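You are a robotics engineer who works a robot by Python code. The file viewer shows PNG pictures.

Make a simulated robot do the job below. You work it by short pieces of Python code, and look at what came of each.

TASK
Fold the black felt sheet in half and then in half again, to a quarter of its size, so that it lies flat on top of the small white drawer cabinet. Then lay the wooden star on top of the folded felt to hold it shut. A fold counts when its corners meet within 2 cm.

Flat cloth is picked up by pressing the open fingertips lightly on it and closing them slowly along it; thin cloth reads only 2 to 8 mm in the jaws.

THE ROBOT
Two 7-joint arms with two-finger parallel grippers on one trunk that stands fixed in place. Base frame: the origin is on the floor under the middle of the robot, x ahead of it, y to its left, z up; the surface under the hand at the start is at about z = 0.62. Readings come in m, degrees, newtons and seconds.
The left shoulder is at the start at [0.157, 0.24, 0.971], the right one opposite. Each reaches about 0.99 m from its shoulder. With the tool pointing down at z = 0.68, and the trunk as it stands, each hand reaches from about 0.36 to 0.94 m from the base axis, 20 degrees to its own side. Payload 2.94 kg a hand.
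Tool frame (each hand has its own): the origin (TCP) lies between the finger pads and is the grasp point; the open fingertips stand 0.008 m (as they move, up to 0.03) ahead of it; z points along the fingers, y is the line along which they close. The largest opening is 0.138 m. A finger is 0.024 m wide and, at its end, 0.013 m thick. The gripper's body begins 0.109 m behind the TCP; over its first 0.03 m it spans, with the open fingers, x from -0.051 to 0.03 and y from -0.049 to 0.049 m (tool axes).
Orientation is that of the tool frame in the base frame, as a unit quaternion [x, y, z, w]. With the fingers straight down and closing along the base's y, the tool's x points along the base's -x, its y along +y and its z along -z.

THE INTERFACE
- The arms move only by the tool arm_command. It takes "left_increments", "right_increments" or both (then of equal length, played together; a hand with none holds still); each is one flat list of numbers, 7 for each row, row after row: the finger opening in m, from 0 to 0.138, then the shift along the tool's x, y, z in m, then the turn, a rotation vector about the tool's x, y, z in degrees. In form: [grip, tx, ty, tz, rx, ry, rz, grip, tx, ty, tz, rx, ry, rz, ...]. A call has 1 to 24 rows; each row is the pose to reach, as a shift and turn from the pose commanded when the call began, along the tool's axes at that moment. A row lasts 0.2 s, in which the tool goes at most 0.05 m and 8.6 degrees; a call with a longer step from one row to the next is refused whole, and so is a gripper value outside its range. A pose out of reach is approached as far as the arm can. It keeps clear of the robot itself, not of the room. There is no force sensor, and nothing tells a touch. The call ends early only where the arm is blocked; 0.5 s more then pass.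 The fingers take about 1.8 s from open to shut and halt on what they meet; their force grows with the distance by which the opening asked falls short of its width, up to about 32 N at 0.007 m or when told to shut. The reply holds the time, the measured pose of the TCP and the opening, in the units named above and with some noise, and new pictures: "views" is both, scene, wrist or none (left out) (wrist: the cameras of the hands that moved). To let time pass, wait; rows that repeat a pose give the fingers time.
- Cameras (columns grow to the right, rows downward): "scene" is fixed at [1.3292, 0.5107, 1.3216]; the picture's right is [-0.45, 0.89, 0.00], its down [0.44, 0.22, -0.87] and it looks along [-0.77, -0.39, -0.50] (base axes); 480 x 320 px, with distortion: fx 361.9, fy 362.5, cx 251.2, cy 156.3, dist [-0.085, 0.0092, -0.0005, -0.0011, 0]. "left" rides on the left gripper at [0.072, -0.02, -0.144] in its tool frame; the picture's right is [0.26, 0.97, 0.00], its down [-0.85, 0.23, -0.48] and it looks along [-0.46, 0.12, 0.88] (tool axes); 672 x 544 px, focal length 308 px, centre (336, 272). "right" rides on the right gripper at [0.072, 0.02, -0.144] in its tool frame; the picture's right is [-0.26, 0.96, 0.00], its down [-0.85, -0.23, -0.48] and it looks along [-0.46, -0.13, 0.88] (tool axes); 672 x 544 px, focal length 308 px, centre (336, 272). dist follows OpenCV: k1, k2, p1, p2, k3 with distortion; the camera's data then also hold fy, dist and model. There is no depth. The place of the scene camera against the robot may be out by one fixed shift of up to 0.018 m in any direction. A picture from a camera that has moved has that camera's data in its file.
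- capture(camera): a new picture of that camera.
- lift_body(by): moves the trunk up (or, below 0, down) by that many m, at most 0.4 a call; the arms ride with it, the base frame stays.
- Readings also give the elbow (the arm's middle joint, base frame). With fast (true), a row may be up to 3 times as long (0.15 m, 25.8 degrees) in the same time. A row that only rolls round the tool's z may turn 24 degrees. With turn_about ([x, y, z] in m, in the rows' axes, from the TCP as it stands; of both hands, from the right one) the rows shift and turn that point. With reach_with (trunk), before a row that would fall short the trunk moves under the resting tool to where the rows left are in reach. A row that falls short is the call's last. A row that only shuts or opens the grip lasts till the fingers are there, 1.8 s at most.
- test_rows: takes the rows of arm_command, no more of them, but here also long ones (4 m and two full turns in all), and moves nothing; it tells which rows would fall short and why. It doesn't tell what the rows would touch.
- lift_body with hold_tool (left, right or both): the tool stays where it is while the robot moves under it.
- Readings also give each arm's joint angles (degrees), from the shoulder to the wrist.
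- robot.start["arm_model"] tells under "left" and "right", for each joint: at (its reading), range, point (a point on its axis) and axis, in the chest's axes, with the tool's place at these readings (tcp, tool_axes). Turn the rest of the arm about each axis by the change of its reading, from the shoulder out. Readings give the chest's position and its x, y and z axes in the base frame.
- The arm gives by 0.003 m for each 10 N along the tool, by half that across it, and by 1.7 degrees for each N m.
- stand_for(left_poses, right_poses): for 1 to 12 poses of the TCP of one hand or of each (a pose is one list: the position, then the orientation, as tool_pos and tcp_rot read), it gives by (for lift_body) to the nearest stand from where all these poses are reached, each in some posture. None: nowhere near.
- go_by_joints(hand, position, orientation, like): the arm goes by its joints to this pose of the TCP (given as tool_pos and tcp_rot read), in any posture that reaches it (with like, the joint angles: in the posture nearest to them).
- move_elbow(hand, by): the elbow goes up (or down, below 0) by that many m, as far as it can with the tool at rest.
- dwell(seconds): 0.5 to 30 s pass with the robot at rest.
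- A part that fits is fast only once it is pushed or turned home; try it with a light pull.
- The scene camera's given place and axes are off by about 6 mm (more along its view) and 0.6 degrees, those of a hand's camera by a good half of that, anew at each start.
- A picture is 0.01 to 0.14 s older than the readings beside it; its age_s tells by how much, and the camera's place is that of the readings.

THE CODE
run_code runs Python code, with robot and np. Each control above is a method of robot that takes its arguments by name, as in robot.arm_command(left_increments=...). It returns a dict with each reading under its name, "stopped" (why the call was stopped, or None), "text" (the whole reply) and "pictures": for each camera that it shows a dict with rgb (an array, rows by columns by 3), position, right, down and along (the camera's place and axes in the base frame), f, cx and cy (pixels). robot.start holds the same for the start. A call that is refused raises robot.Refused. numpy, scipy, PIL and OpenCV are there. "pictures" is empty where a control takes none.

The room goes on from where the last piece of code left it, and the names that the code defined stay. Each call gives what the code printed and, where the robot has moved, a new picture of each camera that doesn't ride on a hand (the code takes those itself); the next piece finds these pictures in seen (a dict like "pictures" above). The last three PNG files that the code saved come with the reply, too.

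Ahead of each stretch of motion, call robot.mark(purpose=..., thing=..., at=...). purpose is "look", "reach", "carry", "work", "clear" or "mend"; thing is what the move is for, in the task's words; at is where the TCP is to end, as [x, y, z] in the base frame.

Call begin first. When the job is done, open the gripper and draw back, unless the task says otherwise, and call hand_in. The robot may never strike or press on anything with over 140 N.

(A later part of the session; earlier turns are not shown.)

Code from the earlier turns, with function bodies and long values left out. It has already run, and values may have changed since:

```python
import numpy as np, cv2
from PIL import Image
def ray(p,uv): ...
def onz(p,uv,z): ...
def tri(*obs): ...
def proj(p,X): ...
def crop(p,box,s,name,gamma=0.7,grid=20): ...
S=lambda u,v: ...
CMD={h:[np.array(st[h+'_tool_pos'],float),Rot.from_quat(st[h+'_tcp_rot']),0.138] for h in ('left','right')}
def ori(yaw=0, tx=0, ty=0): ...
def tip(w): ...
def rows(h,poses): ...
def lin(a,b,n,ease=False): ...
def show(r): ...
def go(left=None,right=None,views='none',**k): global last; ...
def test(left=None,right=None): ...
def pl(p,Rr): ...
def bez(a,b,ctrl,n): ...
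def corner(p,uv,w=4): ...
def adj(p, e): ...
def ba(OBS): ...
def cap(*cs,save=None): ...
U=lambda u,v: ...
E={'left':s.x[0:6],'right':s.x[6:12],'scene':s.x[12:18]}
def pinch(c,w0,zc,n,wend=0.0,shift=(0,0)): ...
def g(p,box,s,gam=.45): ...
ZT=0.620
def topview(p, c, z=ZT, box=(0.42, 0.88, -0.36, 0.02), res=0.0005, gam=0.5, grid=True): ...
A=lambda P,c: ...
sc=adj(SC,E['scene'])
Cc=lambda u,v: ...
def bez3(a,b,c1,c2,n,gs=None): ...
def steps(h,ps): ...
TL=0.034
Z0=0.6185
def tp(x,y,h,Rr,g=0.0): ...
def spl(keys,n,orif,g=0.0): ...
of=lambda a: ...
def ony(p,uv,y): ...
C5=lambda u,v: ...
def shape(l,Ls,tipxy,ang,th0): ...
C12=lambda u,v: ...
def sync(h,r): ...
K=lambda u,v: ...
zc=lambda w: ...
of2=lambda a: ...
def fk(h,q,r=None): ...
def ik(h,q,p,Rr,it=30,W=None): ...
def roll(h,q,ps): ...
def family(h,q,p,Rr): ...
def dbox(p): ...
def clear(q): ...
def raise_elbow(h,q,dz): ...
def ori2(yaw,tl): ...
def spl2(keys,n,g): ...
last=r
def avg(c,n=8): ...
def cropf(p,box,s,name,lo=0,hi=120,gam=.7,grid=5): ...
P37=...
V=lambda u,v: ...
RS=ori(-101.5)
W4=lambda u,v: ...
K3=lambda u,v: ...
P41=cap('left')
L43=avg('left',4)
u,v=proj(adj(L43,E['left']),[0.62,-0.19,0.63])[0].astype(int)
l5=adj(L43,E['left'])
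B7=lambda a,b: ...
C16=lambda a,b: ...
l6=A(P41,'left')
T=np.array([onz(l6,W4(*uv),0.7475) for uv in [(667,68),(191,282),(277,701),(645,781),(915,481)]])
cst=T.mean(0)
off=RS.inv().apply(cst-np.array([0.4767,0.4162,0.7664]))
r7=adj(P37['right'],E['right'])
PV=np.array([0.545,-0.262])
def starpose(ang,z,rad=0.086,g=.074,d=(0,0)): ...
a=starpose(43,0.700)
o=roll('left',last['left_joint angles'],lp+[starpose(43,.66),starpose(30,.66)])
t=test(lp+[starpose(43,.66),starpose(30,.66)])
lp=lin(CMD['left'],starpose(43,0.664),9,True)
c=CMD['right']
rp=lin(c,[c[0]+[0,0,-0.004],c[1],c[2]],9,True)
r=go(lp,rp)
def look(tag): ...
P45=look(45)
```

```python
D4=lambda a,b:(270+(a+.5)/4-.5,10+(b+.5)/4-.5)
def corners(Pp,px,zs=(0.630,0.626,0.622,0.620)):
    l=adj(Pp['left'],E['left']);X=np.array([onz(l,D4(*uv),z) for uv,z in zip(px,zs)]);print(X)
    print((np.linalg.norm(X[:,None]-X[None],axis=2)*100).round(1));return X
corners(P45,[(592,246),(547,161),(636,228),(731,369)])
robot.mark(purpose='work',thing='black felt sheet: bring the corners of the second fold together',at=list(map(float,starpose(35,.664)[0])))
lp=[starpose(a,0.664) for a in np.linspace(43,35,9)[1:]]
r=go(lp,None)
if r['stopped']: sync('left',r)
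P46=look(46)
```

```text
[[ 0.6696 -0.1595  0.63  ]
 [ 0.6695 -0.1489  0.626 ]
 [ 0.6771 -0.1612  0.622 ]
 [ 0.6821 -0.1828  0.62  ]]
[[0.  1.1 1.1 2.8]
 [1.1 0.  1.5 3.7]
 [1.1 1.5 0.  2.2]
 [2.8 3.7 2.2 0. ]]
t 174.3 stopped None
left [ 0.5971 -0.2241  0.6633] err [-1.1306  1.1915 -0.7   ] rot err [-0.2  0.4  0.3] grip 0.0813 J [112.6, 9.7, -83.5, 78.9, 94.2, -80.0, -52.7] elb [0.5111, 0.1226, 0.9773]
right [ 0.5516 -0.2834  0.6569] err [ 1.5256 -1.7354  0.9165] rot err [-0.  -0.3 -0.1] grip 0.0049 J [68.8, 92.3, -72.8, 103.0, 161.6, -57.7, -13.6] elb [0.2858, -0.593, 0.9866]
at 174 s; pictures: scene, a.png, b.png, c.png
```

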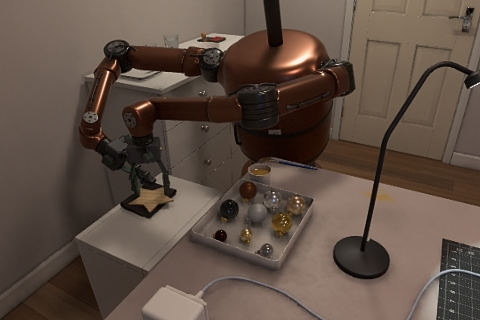

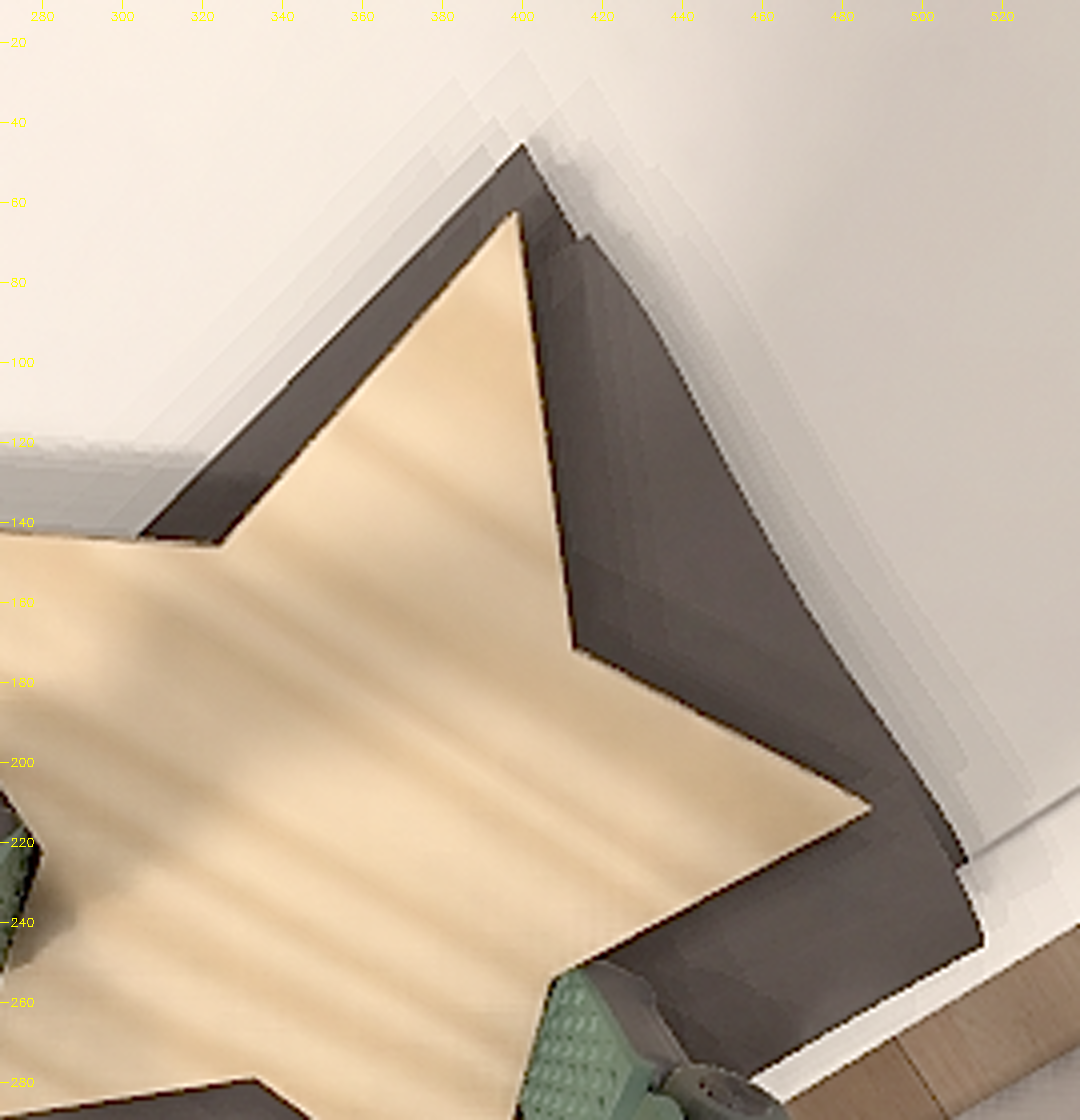

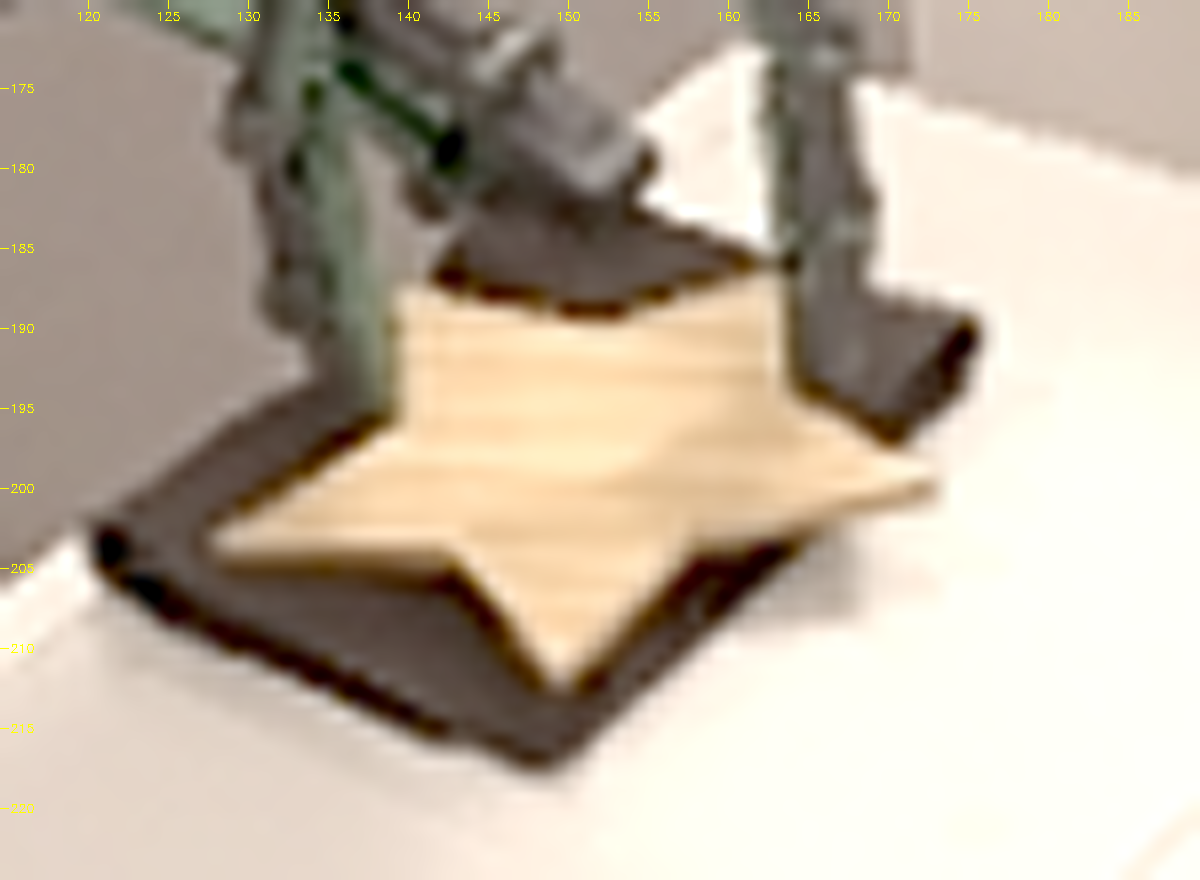

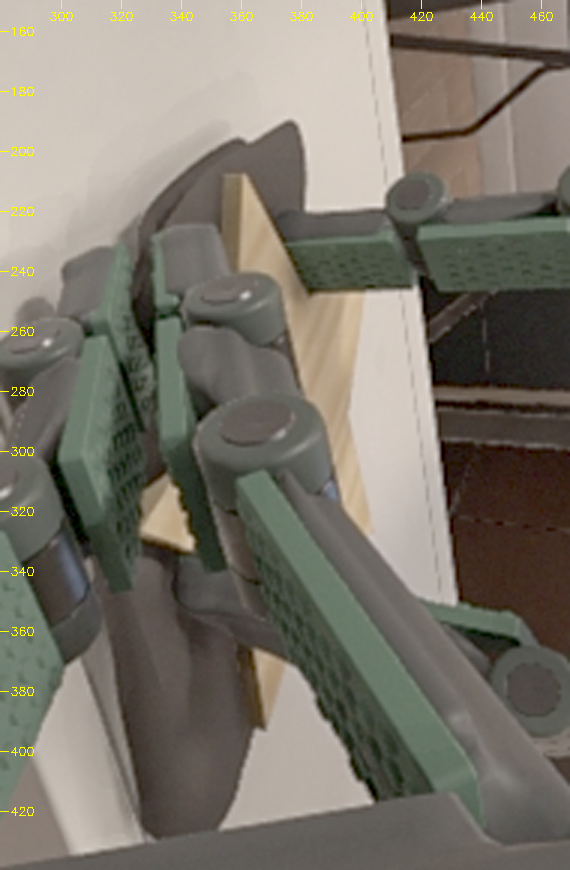

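```python
X=corners(P46,[(588,236),(523,145)])
l=adj(P46['left'],E['left'])
print((proj(l,[[0.6771,-0.1612,0.622],[0.6821,-0.1828,0.62]])-[270,10]+.5)*4)
print('fold end',onz(l,D4(984,942),.635),onz(l,D4(968,862),.632))
Image.fromarray(topview(P46['left'],'left',z=.625,res=.00025,box=(0.50,0.73,-0.33,-0.12),gam=.45)).save('a.png')
Sp=avg('scene',24)
cropf(Sp,(130,195,175,225),26,'b.png',lo=15,hi=100,gam=.7)
print((proj(sc,[[0.6771,-0.1612,0.617],[0.6821,-0.1828,0.615],X[0],X[1]])-[130,195]+.5)*26)
cropf(P45['scene'],(130,195,175,225),26,'c.png',lo=15,hi=100,gam=.7)
```

```text
[[ 0.6817 -0.1775  0.63  ]
 [ 0.6815 -0.165   0.626 ]]
[[0.  1.3]
 [1.3 0. ]]
[[470.7293 149.3117]
 [595.6741 278.6101]]
fold end [ 0.6784 -0.2935  0.635 ] [ 0.6827 -0.2816  0.632 ]
[[600.5136 589.6168]
 [436.2984 574.0591]
 [453.9958 486.1643]
 [541.1087 541.761 ]]
at 174 s; pictures: a.png, b.png, c.png
```

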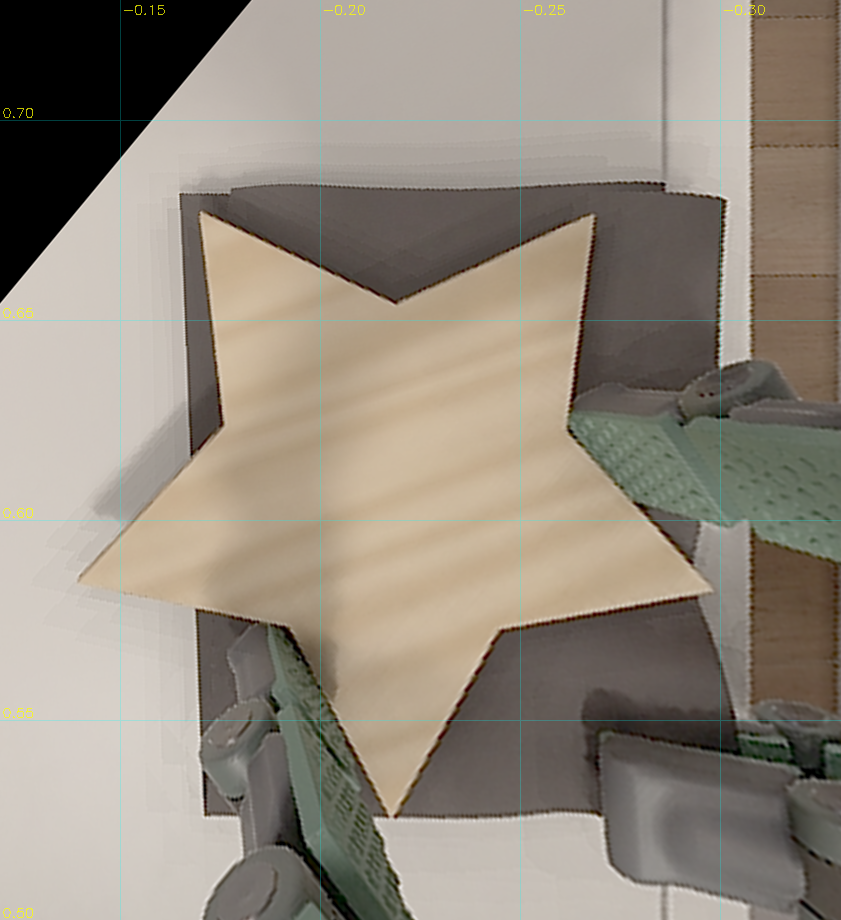

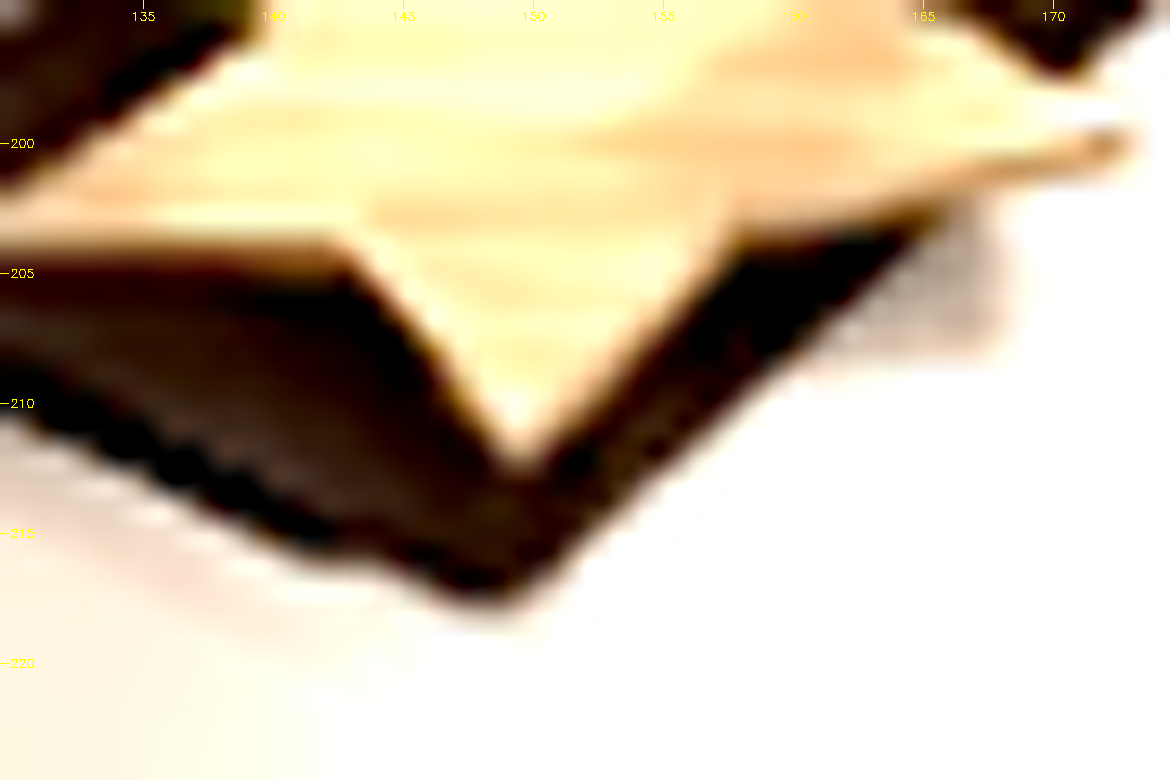

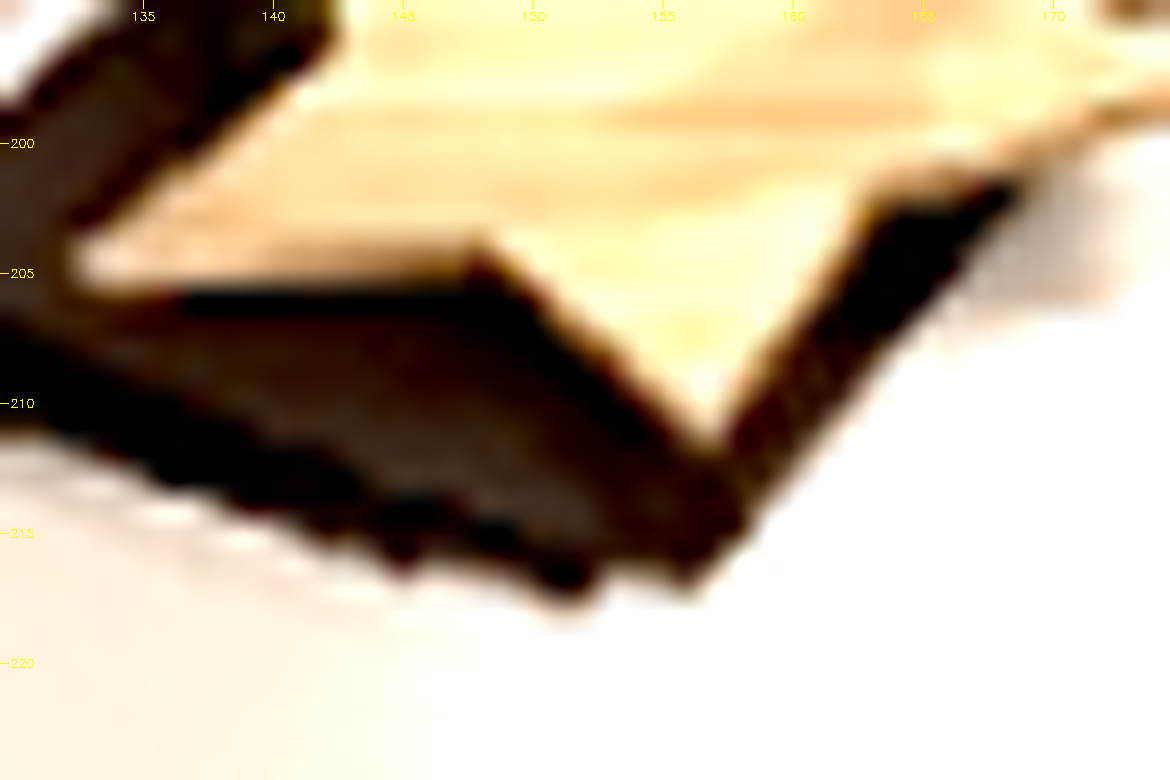

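```python
a=topview(P45['scene'],'scene',z=.614,res=.00015,box=(0.62,0.72,-0.31,-0.12),gam=.6)
b=topview(Sp,'scene',z=.614,res=.00015,box=(0.62,0.72,-0.31,-0.12),gam=.6)
Image.fromarray(np.vstack([a,b])).save('a.png')
a=topview(P45['left'],'left',z=.621,res=.00015,box=(0.62,0.72,-0.31,-0.12),gam=.5)
b=topview(P46['left'],'left',z=.621,res=.00015,box=(0.62,0.72,-0.31,-0.12),gam=.5)
Image.fromarray(np.vstack([a,b])).save('b.png')
print(P45['left']['position'],P46['left']['position'])
```

```text
[ 0.6304 -0.1527  0.8091] [ 0.6448 -0.1666  0.8079]
at 174 s; pictures: a.png, b.png
```

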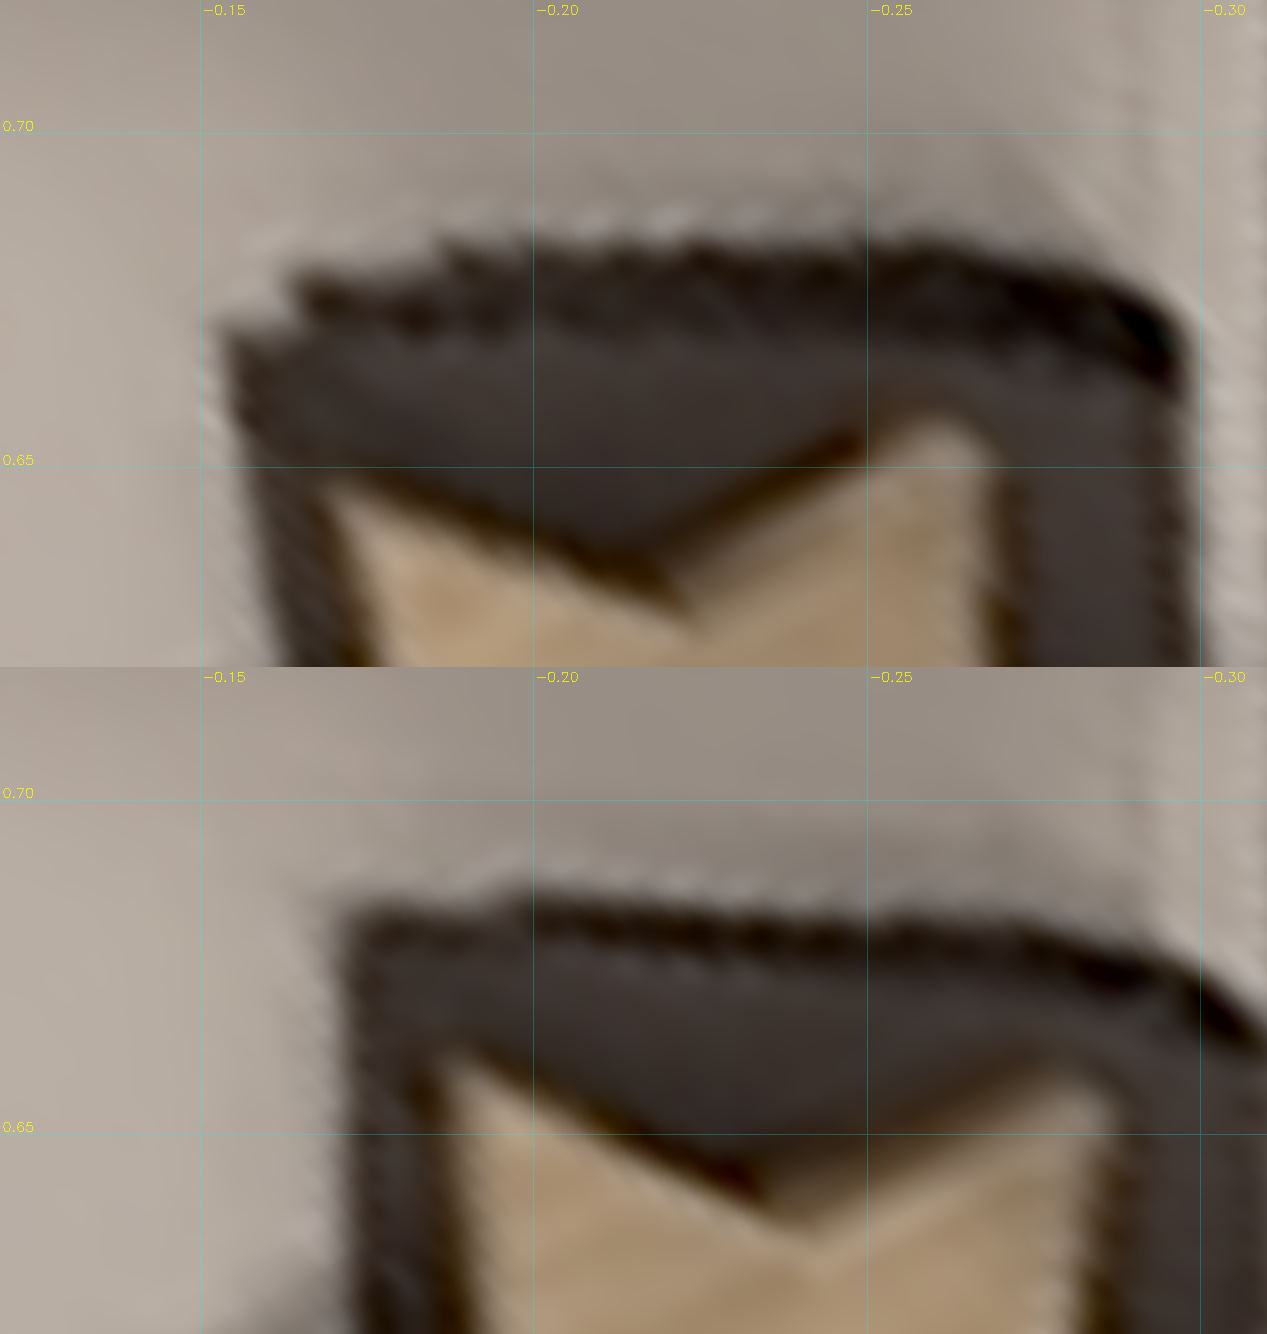

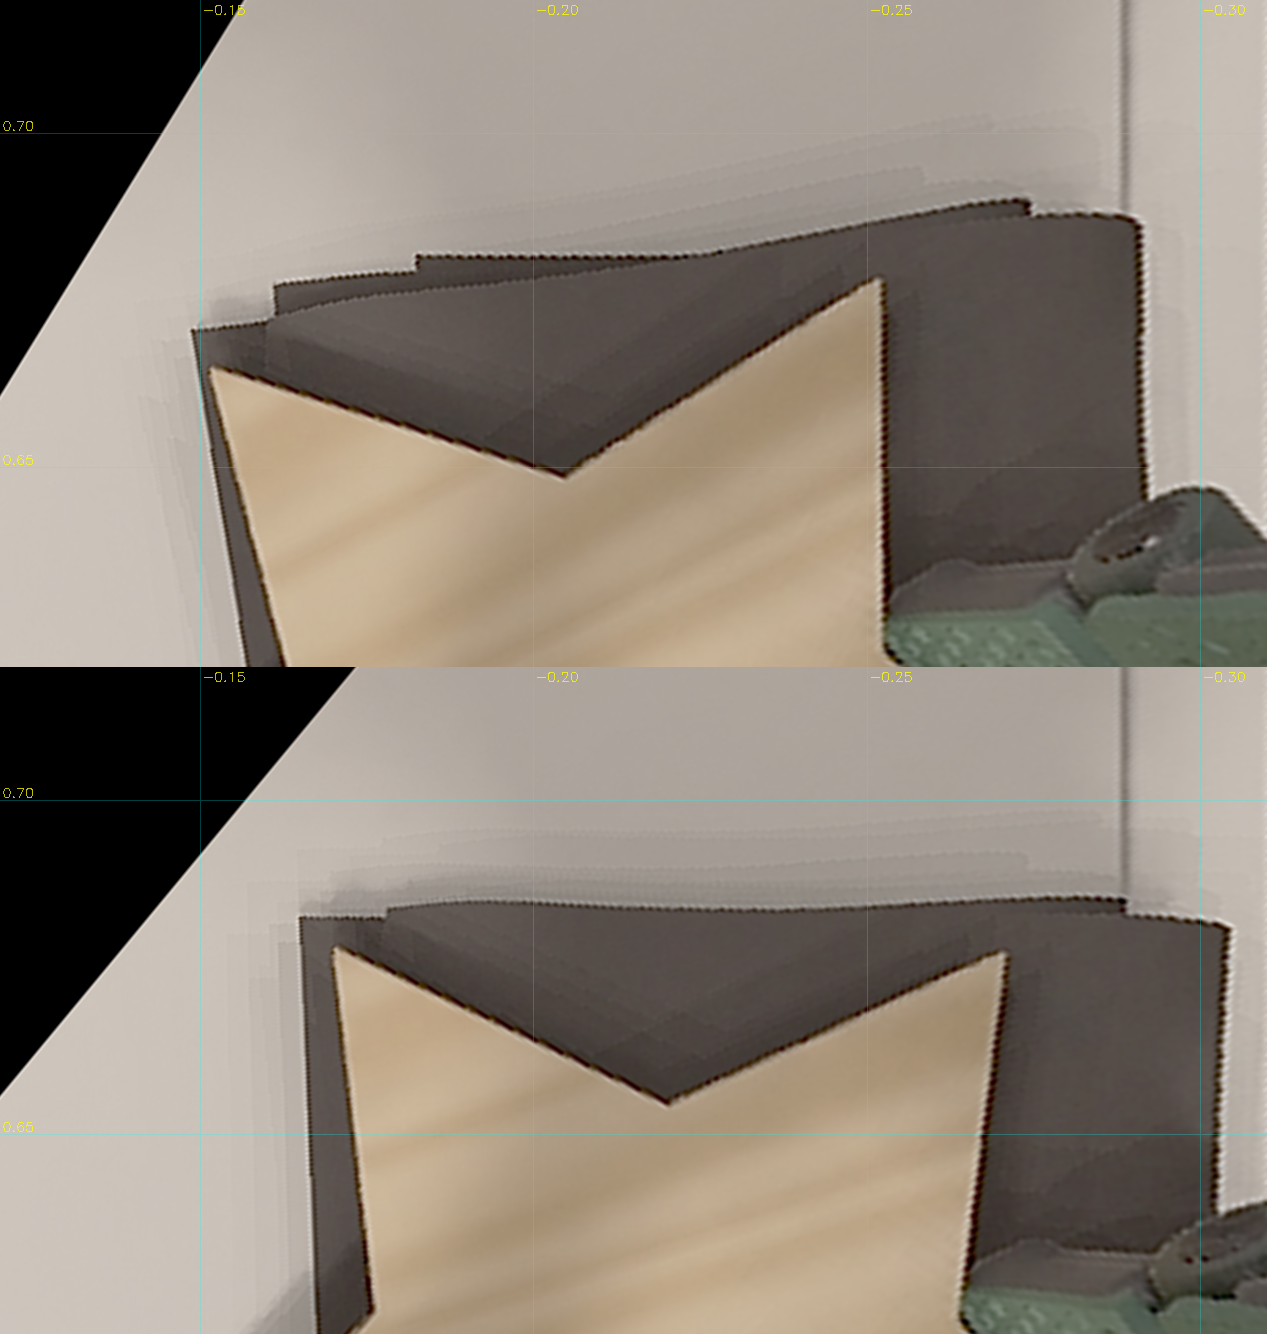

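```python
c=CMD['left']
WAIT=[np.array([0.56,0.07,0.855]),ori(-105),.074]
lp=bez3(c,WAIT,[c[0][0],c[0][1],0.80],[0.58,-0.12,0.86],16)
print(steps('left',lp));t=test(lp)
if 'short' not in t['text']:
    robot.mark(purpose='mend',thing='wooden star: lift it off to square up the felt',at=list(map(float,WAIT[0])))
    r=go(lp,None);print(r['chest position'])
    if r['stopped']: sync('left',r)
    L47=avg('left',4);S47=avg('scene',8)
    u,v=proj(adj(L47,E['left']),[0.62,-0.21,0.63])[0].astype(int);print(u,v)
    cropf(L47,(u-80,v-55,u+80,v+55),8,'b.png',lo=0,hi=160,gam=.6,grid=10)
    cropf(S47,(115,170,190,225),16,'c.png',lo=5,hi=130,gam=.55)
```

```text
(np.float64(0.03122557513764765), np.float64(3.1308128981451517))
every row is in reach
t 178.2 stopped None
left [0.561  0.0692 0.8541] err [ 1.  -0.8 -0.9] rot err [ 0.2 -0.  -0.1] grip 0.0813 J [119.5, 59.6, -72.8, 122.2, 112.5, -89.9, -15.6] elb [0.4632, 0.4145, 1.1018]
right [ 0.5493 -0.2824  0.6557] err [-0.7744 -0.7354 -0.2835] rot err [-0.  -0.2 -0. ] grip 0.0049 J [68.7, 92.2, -72.8, 103.0, 161.6, -57.6, -13.7] elb [0.2858, -0.593, 0.9866]
[0.1101, -0.0011, 0.9559]
374 356
at 178 s; pictures: scene, b.png, c.png
```

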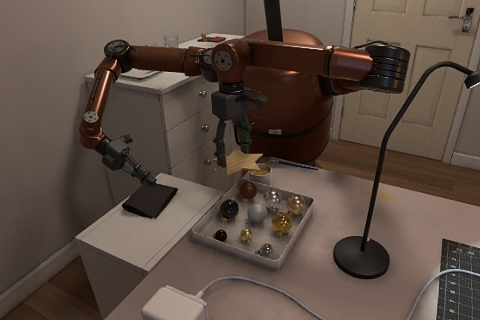

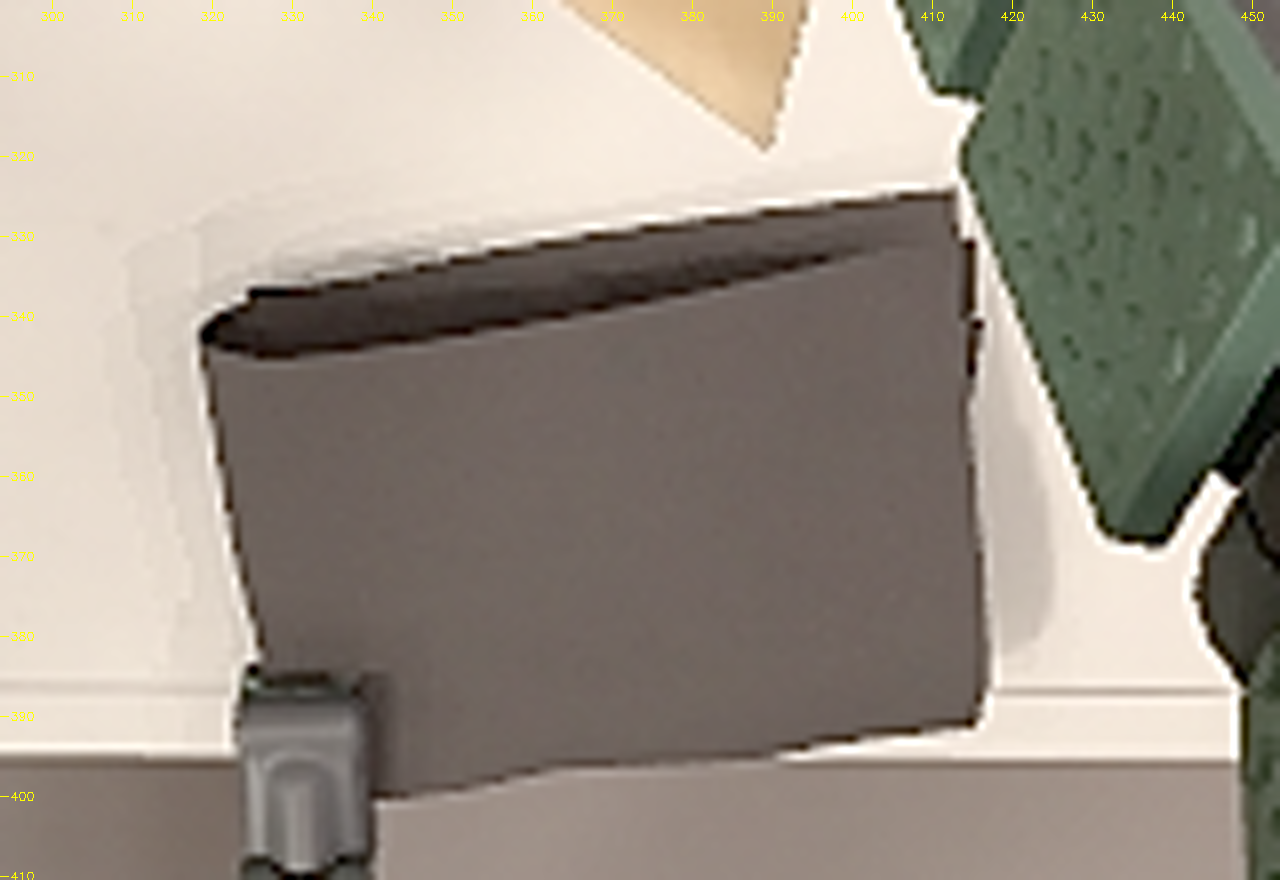

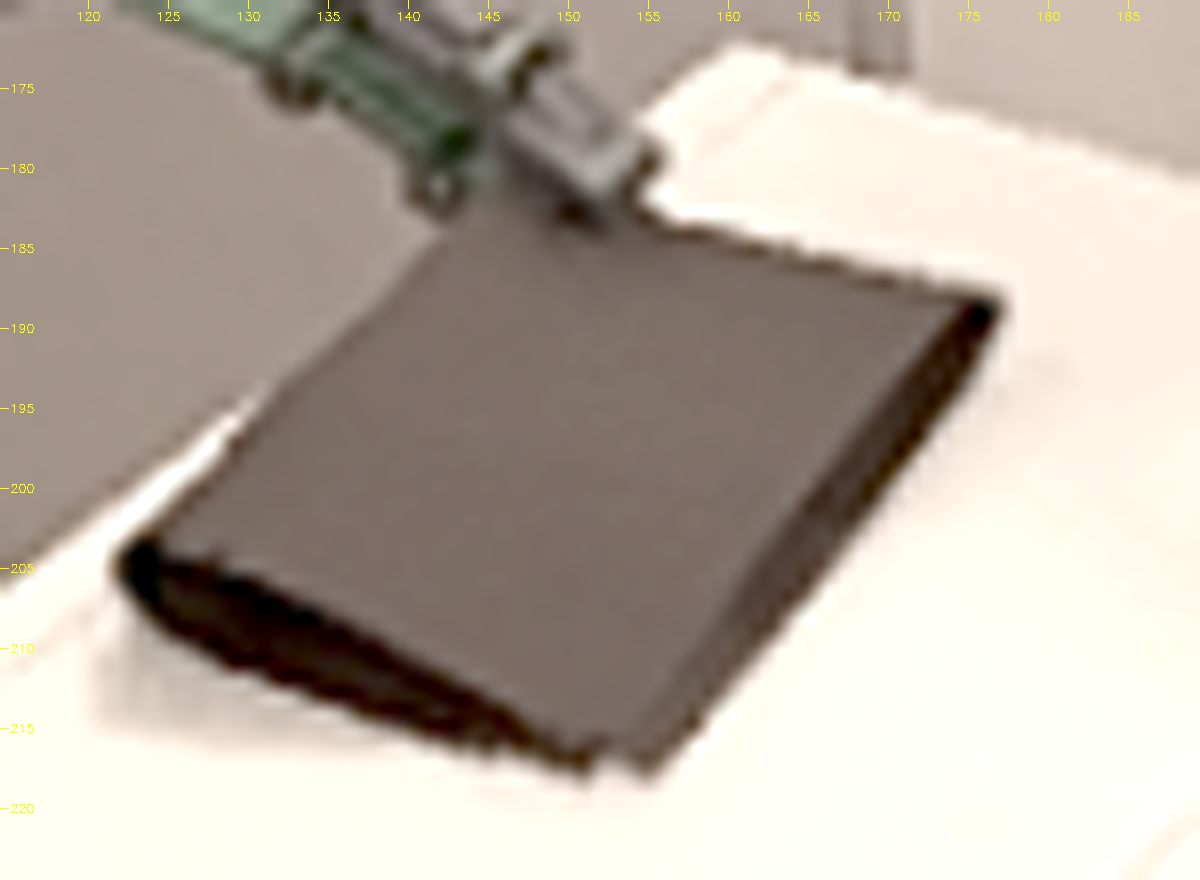

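```python
import inspect
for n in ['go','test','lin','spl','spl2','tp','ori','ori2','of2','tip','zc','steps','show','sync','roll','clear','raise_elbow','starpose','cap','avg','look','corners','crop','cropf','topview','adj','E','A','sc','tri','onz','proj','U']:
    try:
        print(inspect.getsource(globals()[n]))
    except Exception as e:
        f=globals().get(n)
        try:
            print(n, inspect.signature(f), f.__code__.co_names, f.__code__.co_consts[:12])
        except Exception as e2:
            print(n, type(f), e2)
print({h:(np.round(CMD[h][0],4), np.round(CMD[h][1].as_quat(),4), CMD[h][2]) for h in CMD})
```

```text
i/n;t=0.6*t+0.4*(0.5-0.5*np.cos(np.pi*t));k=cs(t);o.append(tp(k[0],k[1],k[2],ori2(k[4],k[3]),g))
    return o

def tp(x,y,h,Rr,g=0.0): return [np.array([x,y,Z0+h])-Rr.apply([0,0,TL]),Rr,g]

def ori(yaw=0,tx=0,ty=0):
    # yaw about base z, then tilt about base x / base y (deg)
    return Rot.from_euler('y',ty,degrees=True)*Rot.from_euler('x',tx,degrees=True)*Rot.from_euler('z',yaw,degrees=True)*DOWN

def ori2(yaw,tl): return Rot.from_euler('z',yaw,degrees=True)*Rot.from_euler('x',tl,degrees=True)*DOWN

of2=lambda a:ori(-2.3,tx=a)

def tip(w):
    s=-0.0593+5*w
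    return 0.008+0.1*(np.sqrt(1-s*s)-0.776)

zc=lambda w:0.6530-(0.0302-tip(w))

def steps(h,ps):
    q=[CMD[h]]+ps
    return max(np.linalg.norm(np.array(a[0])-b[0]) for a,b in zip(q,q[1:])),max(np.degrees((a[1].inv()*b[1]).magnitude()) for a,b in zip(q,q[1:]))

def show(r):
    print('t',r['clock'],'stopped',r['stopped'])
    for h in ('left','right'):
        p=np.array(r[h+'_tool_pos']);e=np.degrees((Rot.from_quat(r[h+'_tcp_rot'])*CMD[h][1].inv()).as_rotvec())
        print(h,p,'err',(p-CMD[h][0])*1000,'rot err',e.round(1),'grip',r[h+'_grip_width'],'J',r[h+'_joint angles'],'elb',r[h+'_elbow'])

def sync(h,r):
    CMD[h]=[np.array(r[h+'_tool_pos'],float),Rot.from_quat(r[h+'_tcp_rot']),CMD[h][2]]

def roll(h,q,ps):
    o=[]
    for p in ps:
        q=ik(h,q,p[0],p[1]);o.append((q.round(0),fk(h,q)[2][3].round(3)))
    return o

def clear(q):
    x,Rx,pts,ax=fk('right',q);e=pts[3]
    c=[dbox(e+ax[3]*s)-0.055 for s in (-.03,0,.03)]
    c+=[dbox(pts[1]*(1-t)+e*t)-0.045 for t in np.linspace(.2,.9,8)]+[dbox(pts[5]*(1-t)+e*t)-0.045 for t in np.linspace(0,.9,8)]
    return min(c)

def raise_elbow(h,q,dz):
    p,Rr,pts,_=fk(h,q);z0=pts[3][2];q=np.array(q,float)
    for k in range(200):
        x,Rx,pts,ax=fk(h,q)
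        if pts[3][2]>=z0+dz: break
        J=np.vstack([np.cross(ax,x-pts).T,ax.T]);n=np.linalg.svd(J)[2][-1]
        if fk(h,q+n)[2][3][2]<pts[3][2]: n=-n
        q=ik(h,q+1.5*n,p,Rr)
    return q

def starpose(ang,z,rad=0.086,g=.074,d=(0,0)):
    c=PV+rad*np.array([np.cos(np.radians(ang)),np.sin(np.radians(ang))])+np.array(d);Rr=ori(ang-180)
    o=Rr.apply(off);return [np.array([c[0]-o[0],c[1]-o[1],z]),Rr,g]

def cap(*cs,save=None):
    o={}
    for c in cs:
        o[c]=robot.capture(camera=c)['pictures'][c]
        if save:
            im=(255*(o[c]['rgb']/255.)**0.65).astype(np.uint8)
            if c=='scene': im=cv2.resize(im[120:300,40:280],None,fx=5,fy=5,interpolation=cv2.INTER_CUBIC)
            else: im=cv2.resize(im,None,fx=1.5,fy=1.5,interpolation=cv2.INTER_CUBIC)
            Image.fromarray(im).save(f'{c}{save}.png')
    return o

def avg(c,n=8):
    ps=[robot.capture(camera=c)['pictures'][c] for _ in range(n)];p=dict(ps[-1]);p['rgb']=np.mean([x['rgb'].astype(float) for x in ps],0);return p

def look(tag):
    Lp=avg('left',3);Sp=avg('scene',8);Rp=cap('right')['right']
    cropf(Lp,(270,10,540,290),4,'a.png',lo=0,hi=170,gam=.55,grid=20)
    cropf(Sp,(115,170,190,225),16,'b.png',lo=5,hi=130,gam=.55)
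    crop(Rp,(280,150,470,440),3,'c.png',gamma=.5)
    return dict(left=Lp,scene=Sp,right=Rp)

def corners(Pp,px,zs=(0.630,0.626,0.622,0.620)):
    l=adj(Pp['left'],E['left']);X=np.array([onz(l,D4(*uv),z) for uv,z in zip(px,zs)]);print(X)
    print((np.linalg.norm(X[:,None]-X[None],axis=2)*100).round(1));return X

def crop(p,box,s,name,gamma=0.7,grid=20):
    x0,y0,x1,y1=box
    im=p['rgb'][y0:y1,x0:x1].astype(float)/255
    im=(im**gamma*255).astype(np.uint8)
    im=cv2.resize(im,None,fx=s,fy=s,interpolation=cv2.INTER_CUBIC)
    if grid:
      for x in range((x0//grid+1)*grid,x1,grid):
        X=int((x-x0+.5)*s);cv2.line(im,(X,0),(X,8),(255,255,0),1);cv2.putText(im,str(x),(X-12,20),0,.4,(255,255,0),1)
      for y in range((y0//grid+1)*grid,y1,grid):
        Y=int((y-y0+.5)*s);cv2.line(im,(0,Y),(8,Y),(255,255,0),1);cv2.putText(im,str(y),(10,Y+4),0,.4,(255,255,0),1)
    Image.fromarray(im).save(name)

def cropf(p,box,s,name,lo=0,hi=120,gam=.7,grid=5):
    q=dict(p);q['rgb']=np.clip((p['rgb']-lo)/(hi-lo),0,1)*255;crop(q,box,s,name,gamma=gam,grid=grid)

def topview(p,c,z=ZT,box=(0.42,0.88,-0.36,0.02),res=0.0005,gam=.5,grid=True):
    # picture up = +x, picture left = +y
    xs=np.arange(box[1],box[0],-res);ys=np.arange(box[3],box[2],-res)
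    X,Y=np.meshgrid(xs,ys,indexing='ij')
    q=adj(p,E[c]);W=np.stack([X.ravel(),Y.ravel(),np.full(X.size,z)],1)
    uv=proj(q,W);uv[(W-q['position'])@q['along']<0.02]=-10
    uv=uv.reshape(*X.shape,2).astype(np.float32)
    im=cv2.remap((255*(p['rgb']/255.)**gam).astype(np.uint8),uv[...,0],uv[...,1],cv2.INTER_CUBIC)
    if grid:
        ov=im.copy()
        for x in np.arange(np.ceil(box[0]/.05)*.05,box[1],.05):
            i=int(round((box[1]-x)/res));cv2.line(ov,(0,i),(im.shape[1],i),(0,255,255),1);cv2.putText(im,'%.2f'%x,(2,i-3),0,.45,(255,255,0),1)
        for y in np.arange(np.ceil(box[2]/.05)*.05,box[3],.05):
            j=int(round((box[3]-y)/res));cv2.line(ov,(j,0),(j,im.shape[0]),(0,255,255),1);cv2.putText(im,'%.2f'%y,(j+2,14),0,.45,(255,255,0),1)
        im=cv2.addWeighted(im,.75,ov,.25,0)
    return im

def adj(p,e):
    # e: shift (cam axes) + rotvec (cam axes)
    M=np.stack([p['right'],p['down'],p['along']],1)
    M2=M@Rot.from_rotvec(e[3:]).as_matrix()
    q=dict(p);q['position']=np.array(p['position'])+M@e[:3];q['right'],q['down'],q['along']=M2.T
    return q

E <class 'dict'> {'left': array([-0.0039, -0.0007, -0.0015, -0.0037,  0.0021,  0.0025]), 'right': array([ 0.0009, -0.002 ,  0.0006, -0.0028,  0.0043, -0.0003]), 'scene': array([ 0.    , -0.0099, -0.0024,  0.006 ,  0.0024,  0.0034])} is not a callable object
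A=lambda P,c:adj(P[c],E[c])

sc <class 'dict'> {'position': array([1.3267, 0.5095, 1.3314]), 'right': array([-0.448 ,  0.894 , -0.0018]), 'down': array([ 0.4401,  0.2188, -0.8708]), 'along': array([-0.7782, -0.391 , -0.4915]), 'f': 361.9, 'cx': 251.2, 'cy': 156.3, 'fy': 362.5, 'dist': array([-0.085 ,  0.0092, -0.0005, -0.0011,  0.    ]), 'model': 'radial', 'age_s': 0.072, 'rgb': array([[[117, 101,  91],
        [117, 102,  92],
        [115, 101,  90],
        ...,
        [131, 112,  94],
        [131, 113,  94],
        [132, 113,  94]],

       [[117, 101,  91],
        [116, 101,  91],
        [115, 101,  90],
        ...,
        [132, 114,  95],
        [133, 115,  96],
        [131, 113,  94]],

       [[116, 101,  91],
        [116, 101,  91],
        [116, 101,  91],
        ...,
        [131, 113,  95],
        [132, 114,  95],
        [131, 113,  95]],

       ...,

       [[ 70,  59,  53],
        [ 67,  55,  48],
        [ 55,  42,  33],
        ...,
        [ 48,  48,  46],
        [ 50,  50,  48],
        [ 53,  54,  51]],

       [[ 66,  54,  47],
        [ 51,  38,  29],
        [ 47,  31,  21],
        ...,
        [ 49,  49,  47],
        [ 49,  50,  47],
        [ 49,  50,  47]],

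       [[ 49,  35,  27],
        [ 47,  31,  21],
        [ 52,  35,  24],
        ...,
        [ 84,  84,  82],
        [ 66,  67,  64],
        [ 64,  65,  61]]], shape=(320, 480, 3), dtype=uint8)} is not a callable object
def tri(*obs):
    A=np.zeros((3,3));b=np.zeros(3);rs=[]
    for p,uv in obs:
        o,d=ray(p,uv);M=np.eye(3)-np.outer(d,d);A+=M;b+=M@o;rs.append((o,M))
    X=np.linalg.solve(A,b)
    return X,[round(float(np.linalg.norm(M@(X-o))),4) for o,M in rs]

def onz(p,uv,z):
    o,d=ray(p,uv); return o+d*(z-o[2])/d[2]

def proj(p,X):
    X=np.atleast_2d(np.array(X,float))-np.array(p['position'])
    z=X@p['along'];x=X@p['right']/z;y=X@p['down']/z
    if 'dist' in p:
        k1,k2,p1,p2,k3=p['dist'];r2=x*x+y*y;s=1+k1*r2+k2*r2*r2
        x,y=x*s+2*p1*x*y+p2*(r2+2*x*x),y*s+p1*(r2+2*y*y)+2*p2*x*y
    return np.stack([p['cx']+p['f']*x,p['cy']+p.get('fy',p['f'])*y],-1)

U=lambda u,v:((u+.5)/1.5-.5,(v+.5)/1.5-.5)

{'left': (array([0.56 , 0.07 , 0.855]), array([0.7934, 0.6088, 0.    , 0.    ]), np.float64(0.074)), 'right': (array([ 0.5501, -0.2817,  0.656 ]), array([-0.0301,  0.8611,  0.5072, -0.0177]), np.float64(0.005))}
at 178 s; pictures: none, as the robot has not moved
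```

```python
print(Z0,TL,ZT,PV,off)
P=look('x')
```

```text
0.6185 0.034 0.62 [ 0.545 -0.262] [ 0.0213 -0.0005  0.0189]
at 178 s; pictures: a.png, b.png, c.png
```

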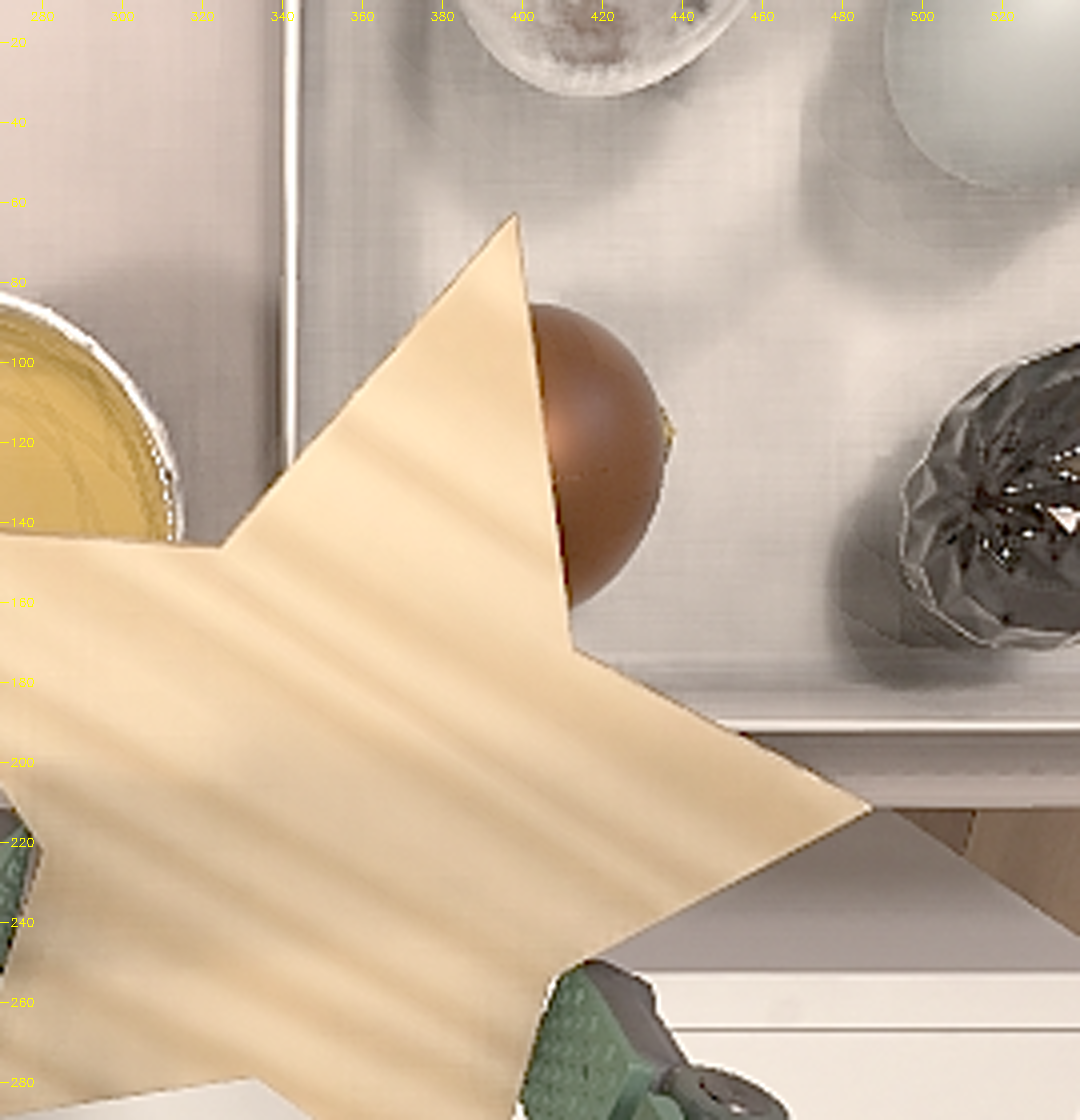

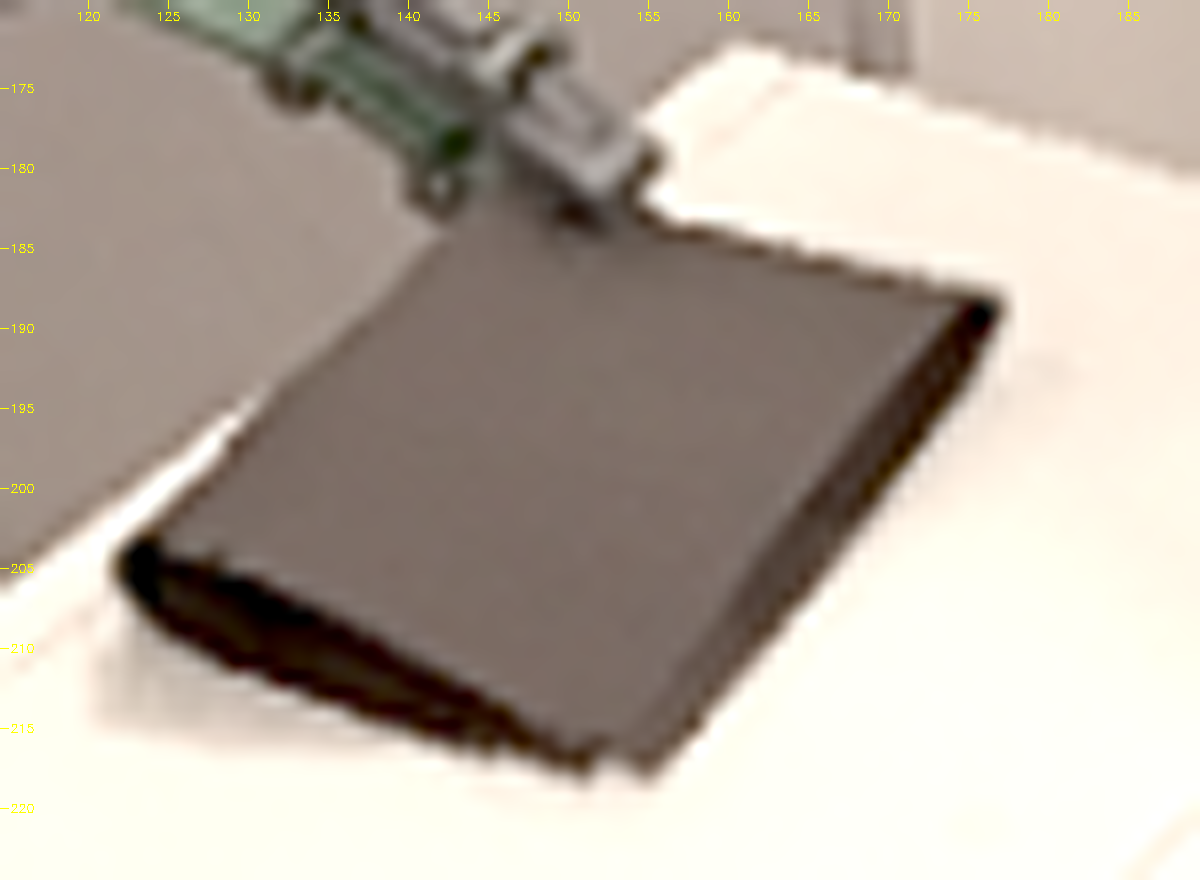

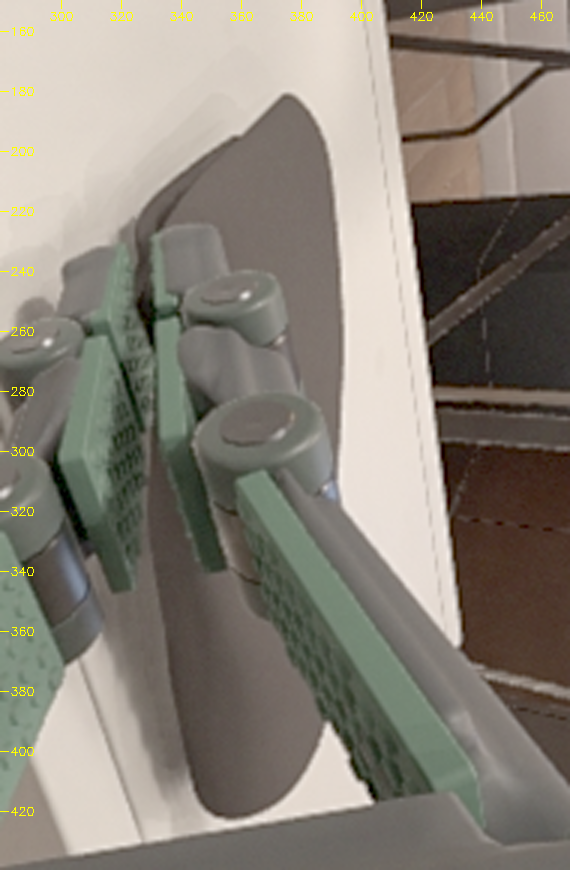

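```python
L=P['left'];S=P['scene']
Image.fromarray(cv2.resize((255*(L['rgb']/255.)**.6).astype(np.uint8),None,fx=1.6,fy=1.6,interpolation=cv2.INTER_CUBIC)).save('a.png')
Image.fromarray(np.hstack([topview(L,'left',0.626,box=(0.46,0.78,-0.34,-0.06),res=0.0005),topview(S,'scene',0.626,box=(0.46,0.78,-0.34,-0.06),res=0.0005)])).save('b.png')
Image.fromarray(cv2.resize((255*(S['rgb']/255.)**.7).astype(np.uint8),None,fx=2.5,fy=2.5,interpolation=cv2.INTER_CUBIC)).save('c.png')
```

```text
at 178 s; pictures: a.png, b.png, c.png
```

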